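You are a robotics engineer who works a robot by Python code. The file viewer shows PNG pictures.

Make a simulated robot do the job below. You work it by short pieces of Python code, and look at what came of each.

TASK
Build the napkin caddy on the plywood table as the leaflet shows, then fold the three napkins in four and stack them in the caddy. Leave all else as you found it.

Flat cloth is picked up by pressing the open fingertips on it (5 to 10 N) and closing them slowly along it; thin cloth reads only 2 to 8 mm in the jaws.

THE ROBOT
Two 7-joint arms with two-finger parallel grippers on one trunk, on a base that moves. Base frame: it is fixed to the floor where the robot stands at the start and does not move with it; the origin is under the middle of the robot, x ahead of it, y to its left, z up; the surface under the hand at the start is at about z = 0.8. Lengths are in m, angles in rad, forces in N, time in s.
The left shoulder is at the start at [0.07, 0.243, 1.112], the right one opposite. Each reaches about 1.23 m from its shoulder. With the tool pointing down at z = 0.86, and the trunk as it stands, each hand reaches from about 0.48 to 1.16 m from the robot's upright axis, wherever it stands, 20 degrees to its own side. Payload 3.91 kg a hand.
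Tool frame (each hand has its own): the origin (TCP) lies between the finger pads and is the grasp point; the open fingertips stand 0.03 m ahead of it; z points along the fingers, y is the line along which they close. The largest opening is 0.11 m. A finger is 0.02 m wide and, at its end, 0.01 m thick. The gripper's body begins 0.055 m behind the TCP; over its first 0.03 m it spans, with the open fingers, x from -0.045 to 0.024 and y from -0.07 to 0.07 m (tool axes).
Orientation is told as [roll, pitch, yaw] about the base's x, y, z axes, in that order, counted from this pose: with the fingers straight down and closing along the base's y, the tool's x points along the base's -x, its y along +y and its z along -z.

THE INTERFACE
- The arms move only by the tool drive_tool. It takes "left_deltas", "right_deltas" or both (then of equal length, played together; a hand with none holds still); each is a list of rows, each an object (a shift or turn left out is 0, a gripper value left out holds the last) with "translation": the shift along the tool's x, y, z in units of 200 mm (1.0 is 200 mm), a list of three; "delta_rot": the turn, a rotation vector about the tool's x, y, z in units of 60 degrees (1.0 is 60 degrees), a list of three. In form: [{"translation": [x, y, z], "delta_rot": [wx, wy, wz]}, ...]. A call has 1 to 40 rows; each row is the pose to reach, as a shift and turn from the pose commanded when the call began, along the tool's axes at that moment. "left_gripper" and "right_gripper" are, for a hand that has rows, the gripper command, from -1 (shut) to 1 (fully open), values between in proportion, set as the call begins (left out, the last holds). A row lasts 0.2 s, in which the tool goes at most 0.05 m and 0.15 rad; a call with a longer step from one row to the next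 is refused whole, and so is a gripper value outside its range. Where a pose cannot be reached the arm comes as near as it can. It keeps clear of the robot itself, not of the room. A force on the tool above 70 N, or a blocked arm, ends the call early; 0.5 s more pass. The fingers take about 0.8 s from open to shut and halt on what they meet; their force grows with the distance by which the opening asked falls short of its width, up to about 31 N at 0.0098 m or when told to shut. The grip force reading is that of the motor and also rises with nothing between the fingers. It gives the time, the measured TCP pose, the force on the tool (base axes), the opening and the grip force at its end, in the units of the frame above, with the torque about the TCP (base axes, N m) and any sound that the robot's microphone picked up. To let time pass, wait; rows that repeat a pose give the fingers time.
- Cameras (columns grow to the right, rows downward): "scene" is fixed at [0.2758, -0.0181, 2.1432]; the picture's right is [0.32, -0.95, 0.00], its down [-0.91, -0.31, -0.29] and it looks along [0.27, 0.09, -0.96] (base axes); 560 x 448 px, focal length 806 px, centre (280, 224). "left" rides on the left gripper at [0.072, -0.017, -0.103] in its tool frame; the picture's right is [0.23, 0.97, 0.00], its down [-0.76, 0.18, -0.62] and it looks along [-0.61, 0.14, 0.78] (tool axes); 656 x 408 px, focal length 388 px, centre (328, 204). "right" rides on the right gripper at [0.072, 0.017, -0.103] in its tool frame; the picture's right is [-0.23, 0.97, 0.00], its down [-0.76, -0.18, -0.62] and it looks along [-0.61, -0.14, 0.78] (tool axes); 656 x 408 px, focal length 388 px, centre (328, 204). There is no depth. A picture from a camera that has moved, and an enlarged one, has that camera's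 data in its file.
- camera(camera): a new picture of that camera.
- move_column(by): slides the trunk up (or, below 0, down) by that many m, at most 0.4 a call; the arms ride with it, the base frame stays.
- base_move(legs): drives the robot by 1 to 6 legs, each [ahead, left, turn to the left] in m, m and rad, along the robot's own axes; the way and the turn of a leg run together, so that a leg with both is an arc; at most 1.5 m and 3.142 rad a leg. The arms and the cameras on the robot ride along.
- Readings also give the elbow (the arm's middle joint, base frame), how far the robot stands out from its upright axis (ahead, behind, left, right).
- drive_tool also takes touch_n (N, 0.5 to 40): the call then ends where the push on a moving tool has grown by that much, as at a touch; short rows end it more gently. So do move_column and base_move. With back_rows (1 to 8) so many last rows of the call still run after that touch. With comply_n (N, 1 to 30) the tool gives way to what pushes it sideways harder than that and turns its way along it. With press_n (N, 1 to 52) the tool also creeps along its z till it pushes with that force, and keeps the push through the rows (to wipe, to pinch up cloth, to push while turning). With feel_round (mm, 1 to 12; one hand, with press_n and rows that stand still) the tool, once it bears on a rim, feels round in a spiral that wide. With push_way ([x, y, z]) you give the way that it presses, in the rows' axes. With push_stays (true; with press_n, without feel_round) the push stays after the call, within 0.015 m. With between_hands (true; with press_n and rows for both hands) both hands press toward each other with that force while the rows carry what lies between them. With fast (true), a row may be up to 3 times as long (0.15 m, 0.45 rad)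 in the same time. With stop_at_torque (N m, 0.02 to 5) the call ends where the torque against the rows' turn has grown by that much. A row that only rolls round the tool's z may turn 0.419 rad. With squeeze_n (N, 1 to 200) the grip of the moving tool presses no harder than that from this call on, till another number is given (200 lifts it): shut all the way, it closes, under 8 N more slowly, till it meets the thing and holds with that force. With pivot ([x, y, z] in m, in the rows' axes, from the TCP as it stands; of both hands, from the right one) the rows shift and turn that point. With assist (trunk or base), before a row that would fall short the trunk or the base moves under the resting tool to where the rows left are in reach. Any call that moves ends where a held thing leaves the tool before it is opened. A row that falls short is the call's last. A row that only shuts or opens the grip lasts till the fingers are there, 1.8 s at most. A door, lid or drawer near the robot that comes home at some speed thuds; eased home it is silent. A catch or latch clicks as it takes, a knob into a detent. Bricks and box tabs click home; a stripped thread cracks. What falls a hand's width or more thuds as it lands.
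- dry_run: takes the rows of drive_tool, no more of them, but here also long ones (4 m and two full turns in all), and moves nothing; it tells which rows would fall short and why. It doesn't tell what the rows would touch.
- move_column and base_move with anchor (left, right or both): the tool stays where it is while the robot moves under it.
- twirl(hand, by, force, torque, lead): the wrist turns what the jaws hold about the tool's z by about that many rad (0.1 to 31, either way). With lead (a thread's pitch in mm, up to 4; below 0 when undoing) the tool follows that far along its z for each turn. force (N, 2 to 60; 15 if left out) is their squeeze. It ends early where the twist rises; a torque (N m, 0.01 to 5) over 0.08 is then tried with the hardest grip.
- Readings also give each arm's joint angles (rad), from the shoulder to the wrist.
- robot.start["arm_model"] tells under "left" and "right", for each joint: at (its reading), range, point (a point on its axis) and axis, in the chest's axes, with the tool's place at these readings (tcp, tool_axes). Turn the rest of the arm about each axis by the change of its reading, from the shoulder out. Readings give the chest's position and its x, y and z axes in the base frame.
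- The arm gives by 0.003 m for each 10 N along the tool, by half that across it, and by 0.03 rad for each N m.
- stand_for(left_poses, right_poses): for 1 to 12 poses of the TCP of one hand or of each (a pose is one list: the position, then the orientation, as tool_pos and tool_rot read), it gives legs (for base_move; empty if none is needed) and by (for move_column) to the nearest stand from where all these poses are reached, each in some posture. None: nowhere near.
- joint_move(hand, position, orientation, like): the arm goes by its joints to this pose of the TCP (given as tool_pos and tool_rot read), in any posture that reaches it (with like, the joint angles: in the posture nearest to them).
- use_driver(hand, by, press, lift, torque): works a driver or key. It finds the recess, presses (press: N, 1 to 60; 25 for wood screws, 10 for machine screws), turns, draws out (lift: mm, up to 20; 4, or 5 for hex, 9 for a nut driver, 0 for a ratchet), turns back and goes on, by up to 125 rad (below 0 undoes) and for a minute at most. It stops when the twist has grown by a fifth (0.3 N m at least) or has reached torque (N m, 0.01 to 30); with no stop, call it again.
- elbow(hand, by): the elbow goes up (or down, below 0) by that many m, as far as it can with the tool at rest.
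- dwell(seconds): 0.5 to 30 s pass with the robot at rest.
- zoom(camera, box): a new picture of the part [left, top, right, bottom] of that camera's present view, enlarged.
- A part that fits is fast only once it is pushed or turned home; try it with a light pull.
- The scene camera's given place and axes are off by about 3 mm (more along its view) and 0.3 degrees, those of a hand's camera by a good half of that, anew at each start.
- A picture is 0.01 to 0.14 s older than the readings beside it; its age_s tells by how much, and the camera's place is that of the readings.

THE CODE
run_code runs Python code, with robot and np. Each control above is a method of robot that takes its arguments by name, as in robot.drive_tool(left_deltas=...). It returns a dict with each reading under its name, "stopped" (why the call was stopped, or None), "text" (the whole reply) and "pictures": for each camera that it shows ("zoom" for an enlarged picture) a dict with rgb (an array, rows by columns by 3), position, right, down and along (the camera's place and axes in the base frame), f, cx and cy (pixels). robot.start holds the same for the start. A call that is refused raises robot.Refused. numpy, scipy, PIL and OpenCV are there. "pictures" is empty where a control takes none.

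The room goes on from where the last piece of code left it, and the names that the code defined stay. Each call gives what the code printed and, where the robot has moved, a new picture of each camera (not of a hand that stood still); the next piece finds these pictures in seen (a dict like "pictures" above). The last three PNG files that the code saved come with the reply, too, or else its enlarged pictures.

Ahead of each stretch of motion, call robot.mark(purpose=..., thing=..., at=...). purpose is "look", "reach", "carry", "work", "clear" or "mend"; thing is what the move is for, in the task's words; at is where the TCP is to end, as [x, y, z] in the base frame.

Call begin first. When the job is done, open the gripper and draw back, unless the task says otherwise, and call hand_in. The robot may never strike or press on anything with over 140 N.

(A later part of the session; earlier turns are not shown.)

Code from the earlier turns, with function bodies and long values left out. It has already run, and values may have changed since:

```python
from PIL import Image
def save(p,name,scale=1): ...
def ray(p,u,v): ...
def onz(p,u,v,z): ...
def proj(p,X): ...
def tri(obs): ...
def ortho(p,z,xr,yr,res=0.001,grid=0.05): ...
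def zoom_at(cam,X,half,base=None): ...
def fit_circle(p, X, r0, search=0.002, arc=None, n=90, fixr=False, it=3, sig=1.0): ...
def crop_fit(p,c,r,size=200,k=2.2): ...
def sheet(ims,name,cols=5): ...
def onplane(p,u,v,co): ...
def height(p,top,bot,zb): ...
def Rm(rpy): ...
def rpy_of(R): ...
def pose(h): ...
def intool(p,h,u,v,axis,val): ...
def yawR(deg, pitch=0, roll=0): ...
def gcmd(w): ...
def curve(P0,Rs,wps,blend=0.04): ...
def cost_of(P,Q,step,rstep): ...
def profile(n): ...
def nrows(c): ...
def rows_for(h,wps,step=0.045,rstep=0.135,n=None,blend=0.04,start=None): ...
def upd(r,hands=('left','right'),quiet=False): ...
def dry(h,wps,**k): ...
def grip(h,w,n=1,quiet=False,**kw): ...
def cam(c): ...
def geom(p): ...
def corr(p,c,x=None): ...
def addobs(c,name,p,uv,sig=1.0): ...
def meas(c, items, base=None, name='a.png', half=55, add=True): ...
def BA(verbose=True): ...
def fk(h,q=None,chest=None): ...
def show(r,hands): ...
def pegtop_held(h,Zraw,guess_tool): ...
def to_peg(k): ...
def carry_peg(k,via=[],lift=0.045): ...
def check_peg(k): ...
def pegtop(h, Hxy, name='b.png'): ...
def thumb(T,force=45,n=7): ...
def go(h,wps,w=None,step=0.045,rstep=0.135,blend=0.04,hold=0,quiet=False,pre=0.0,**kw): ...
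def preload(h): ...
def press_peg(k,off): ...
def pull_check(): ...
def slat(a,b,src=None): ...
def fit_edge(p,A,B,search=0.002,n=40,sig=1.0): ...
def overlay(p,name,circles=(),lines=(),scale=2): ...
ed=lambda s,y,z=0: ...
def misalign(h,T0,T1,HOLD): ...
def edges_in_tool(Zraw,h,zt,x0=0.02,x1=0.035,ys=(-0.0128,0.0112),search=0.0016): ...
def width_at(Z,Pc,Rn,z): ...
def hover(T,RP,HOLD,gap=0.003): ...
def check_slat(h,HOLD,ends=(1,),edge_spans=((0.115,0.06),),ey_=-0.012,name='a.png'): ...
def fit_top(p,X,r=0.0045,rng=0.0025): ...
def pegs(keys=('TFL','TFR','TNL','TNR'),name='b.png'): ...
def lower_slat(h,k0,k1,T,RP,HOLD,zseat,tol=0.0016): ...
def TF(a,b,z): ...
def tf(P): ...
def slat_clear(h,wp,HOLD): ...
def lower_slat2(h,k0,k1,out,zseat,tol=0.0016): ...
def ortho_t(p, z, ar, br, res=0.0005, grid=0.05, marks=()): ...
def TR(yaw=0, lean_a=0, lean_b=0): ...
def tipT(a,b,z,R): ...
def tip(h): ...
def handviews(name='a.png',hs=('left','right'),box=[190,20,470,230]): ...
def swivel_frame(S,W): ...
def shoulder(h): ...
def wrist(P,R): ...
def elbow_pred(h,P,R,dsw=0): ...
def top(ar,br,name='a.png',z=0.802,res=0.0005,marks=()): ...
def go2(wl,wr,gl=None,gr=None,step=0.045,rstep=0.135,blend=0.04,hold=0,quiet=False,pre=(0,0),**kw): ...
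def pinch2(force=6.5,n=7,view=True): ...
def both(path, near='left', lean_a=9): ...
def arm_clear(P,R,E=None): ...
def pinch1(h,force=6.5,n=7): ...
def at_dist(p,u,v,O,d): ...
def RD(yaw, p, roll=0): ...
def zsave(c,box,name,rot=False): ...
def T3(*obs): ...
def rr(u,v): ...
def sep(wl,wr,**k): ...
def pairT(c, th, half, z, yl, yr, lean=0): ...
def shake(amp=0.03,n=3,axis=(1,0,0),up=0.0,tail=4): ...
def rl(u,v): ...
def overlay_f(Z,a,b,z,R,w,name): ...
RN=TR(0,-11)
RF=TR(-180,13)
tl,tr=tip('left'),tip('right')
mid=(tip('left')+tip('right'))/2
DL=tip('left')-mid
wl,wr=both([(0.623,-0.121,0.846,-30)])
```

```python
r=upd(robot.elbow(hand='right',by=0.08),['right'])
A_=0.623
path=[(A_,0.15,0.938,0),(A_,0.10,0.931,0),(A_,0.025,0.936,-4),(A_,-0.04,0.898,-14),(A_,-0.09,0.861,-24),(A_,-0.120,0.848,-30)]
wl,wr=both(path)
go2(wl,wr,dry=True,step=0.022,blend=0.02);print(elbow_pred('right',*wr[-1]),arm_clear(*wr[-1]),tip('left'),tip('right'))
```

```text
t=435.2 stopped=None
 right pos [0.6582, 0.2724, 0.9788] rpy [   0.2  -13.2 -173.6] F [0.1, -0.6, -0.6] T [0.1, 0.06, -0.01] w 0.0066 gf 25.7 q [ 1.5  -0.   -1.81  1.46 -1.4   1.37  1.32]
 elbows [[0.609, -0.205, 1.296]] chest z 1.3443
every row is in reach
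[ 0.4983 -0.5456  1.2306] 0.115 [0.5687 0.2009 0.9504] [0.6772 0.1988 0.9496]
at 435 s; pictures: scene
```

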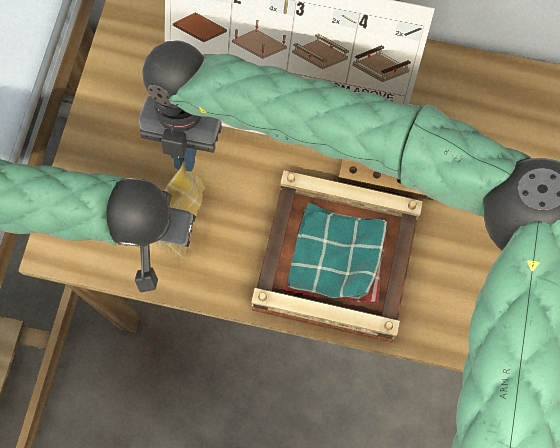

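```python
robot.mark(purpose='carry',thing='yellow napkin',at=wl[-1][0].tolist())
r=go2(wl,wr,step=0.022,blend=0.02)
Zl=zsave('left',[240,30,580,242],'a.png')
Zr=zsave('right',[70,60,380,253],'b.png')
im=top((0.48,0.78),(-0.22,0.10),'c.png',z=0.835,res=0.0004)
```

```text
t=440.2 stopped=None
 left pos [0.5743, -0.0718, 0.8743] rpy [ 30.1 -10.    0.5] F [-0.2, 0.4, -0.4] T [-0.03, -0.02, -0.03] w 0.0024 gf 31.7 q [ 1.38  0.16 -1.98  1.84  1.2  -1.76  1.84]
 right pos [0.695, -0.0606, 0.8727] rpy [ -30.7  -11.1 -167.2] F [-0.6, 0.7, 0.2] T [-0.06, -0.06, 0.02] w 0.0066 gf 25.5 q [ 1.25  0.68 -1.72  1.71 -1.33  1.01  0.69]
 elbows [[0.596, 0.296, 1.228], [0.491, -0.552, 1.202]] chest z 1.3457
at 440 s; pictures: scene, right, left, a.png, b.png, c.png
```

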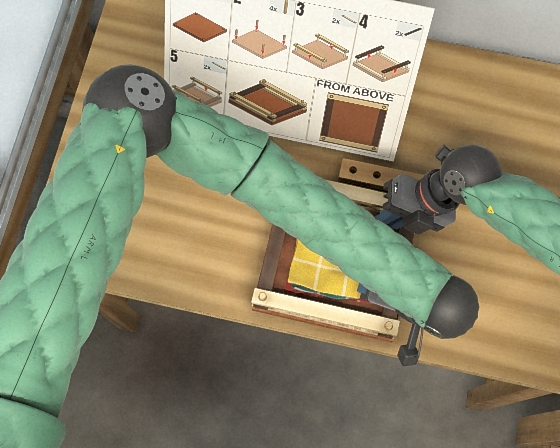

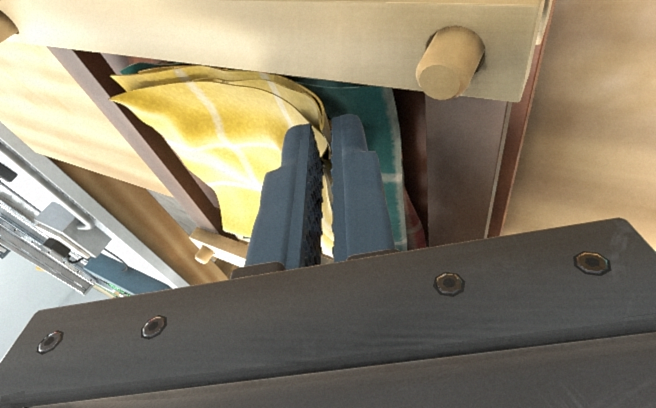

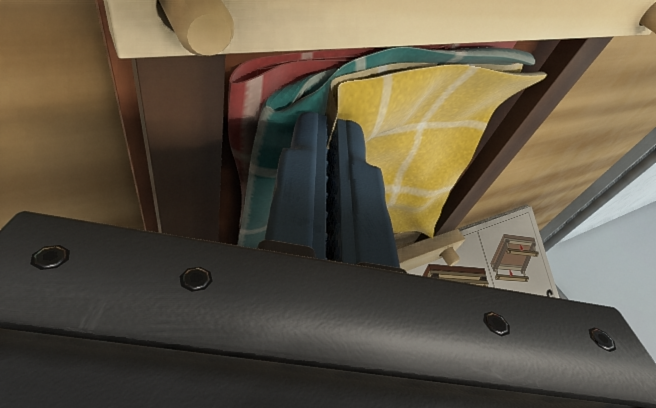

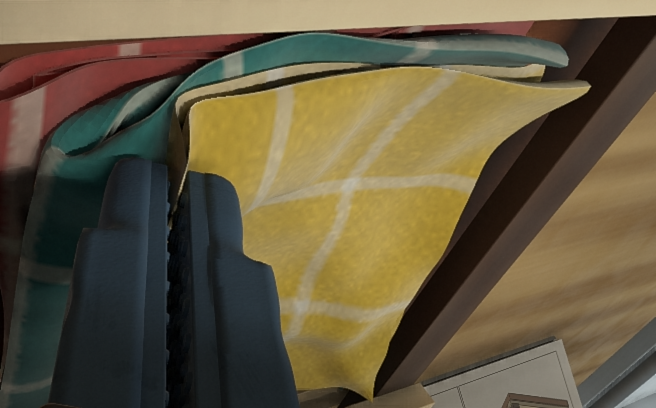

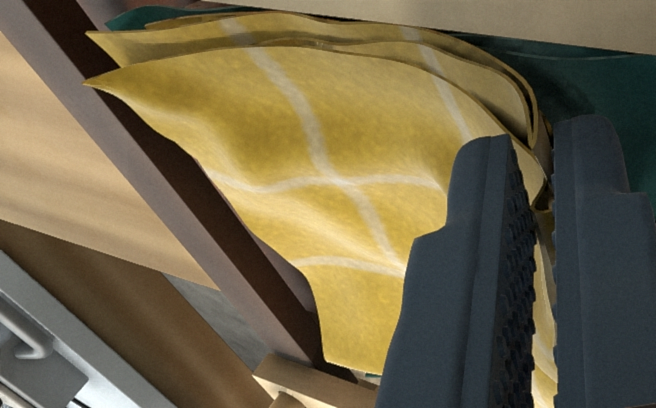

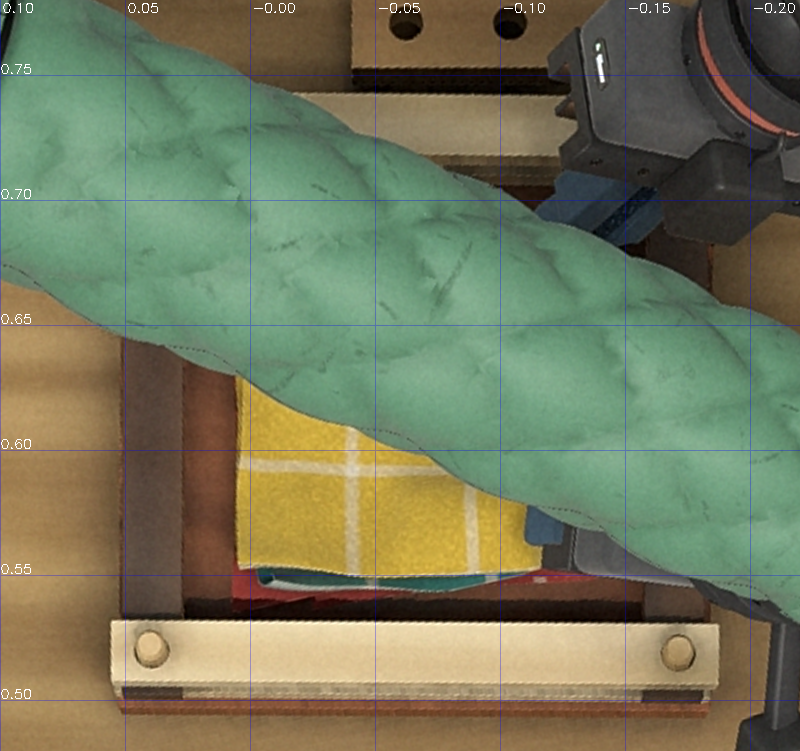

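```python
robot.mark(purpose='clear',thing='yellow napkin',at=TF(0.62,0.27,1.08).tolist())
upd(robot.drive_tool(left_deltas=[{}]*2,right_deltas=[{}]*2,left_gripper=gcmd(0.020),right_gripper=gcmd(0.022)),quiet=True)
wl,wr=both([(A_,-0.150,0.90,-30)])
r=go2(wl,wr,step=0.025,quiet=True)
Zl=zsave('left',[200,0,580,236],'a.png')
Zr=zsave('right',[70,0,450,236],'b.png')
wl=[tipT(0.568,-0.14,0.97,TR(0,-11,-18)),tipT(0.62,0.27,1.05,TR(0))]
wr=[tipT(0.69,-0.19,0.96,TR(-175,10,-20)),tipT(0.72,-0.36,1.05,TR(-160))]
go2(wl,wr,dry=True);print(arm_clear(*wr[-1]))
```

```text
every row is in reach
0.232
at 442 s; pictures: scene, right, left, a.png, b.png
```

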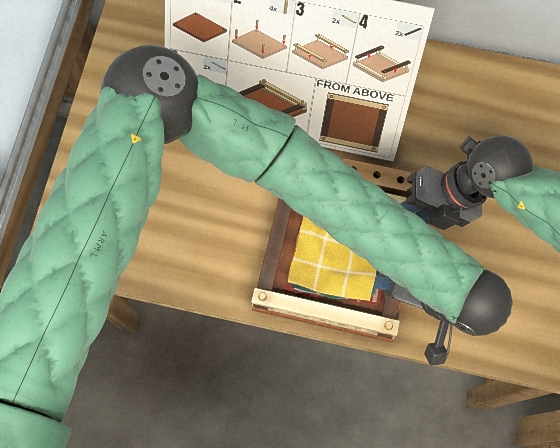

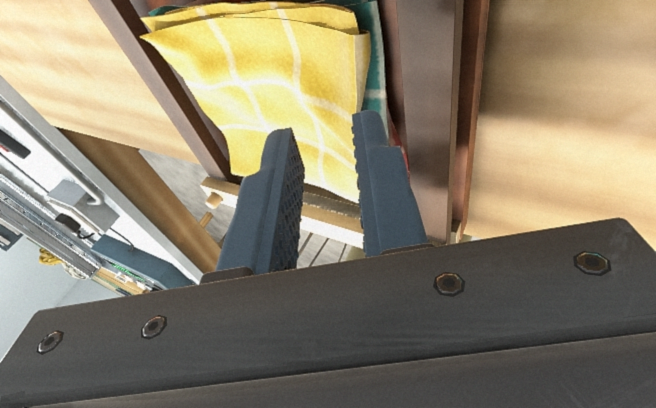

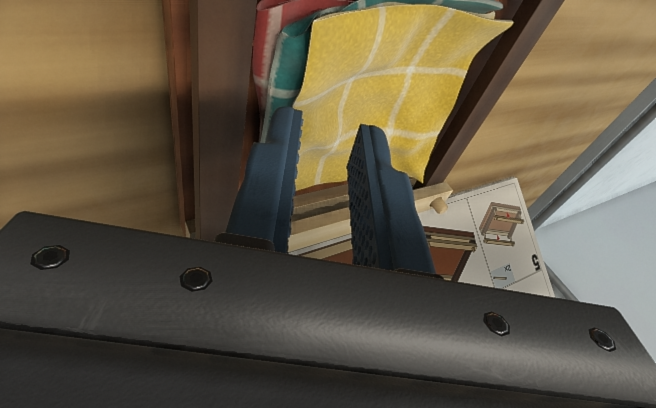

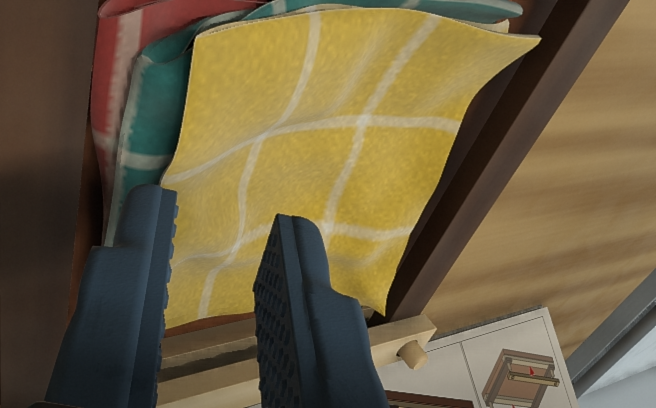

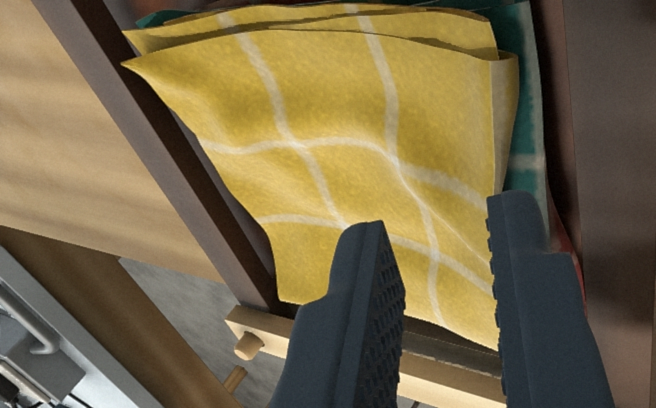

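```python
r=go2(wl,wr,gl=0.08,gr=0.08)
im=top((0.48,0.78),(-0.22,0.10),'a.png',z=0.838,res=0.00035)
Zs=zsave('scene',[150,0,450,180],'b.png')
save(cam('scene'),'c.png',2)
```

```text
t=445.8 stopped=None
 left pos [0.5876, 0.3358, 1.0817] rpy [0.1 0.  6.2] F [0.2, 0.2, -0.6] T [-0.03, 0.05, -0.01] w 0.0796 gf 0.0 q [ 1.63  1.22 -1.79  2.24  1.47 -1.43  1.14]
 right pos [0.755, -0.2791, 1.0807] rpy [   0.1   -0.1 -153.5] F [0.4, -0.4, -0.9] T [0.05, 0.09, 0.0] w 0.0802 gf 0.0 q [ 1.63  0.93 -1.78  1.87 -1.59  1.4   0.48]
 elbows [[0.29, 0.738, 1.352], [0.423, -0.654, 1.36]] chest z 1.3474
at 446 s; pictures: scene, right, left, a.png, b.png, c.png
```

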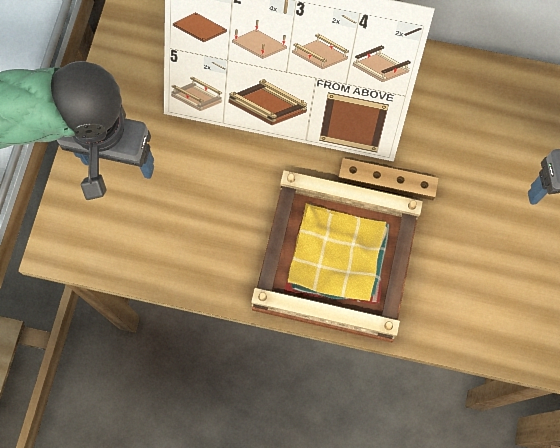

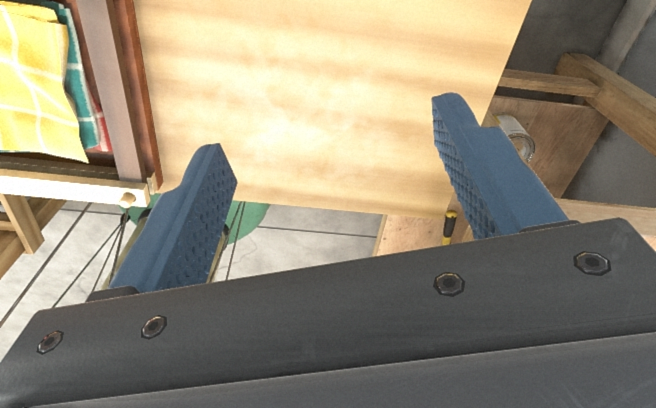

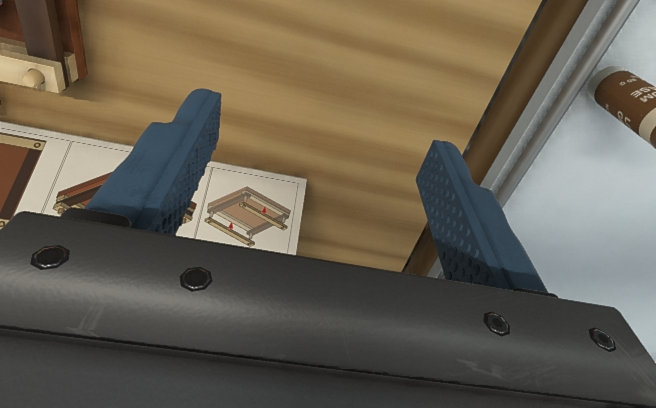

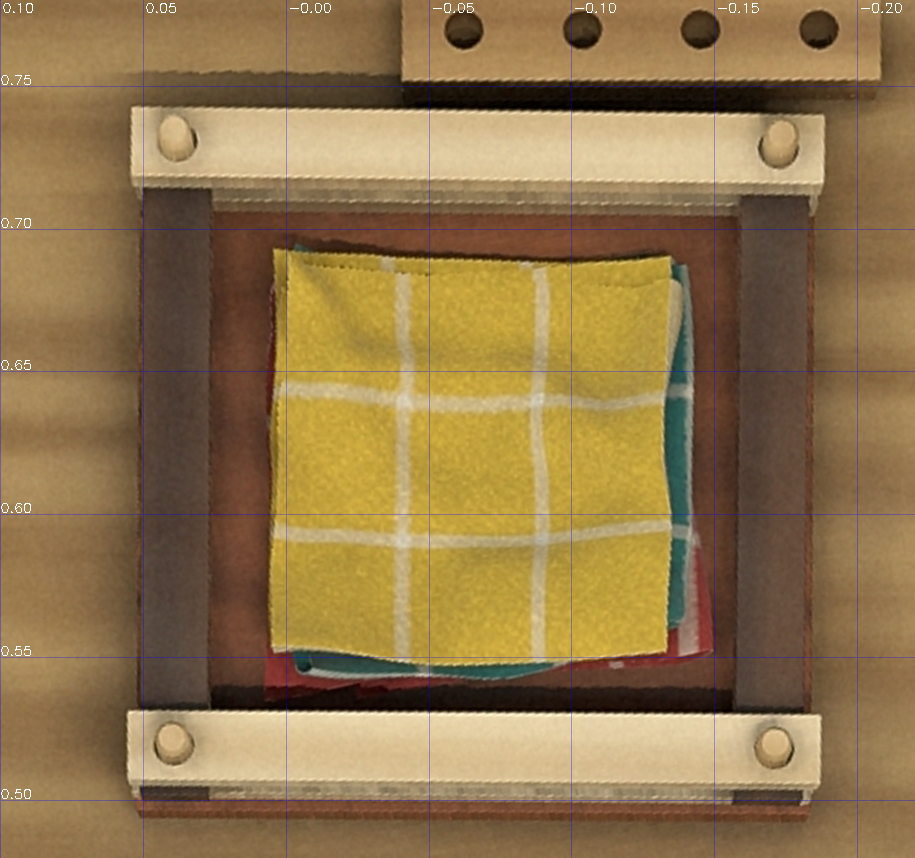

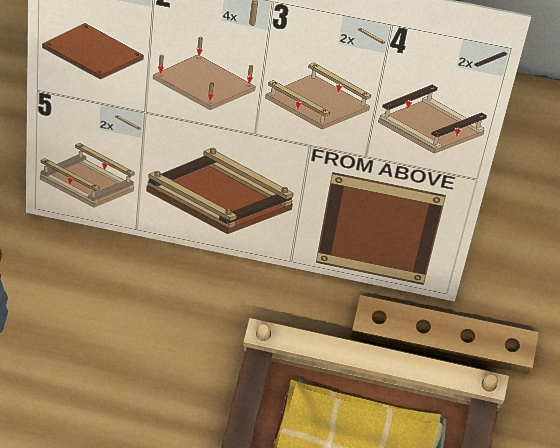

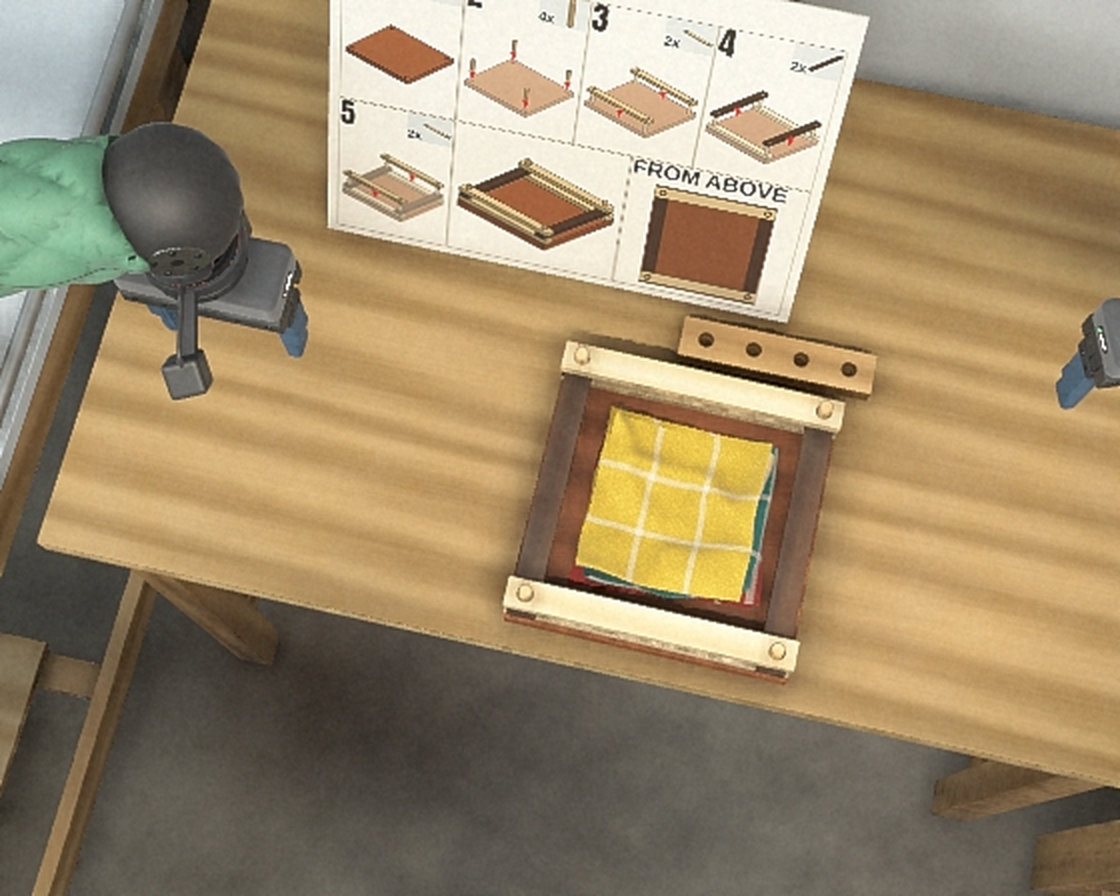

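```python
p0=robot.start['pictures']['scene']['rgb'];p1=cam('scene')['rgb']
Image.fromarray(np.hstack([p0,p1])).resize((1680,672),Image.LANCZOS).save('a.png')
```

```text
at 446 s; pictures: a.png
```

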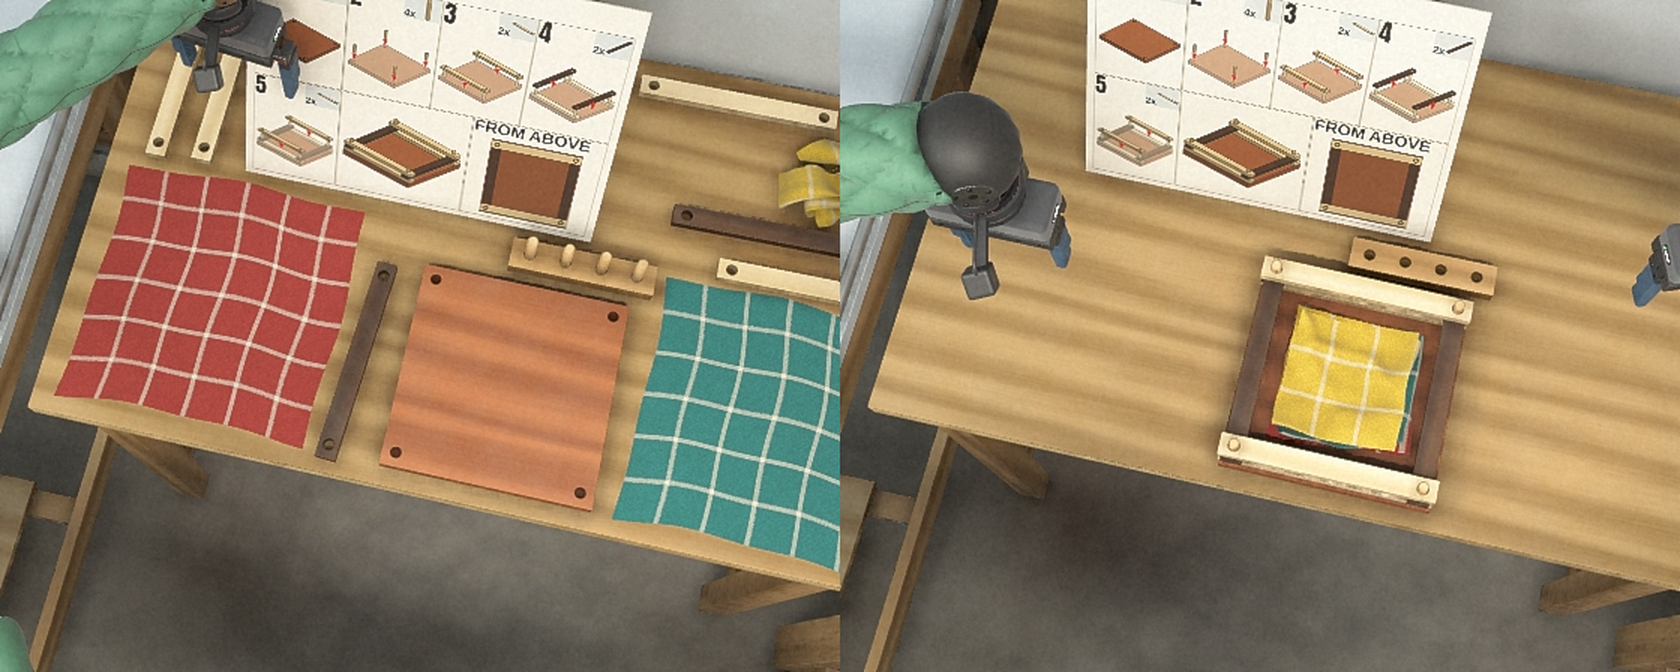

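Request:
hand_in()

```text
Handed in.
```

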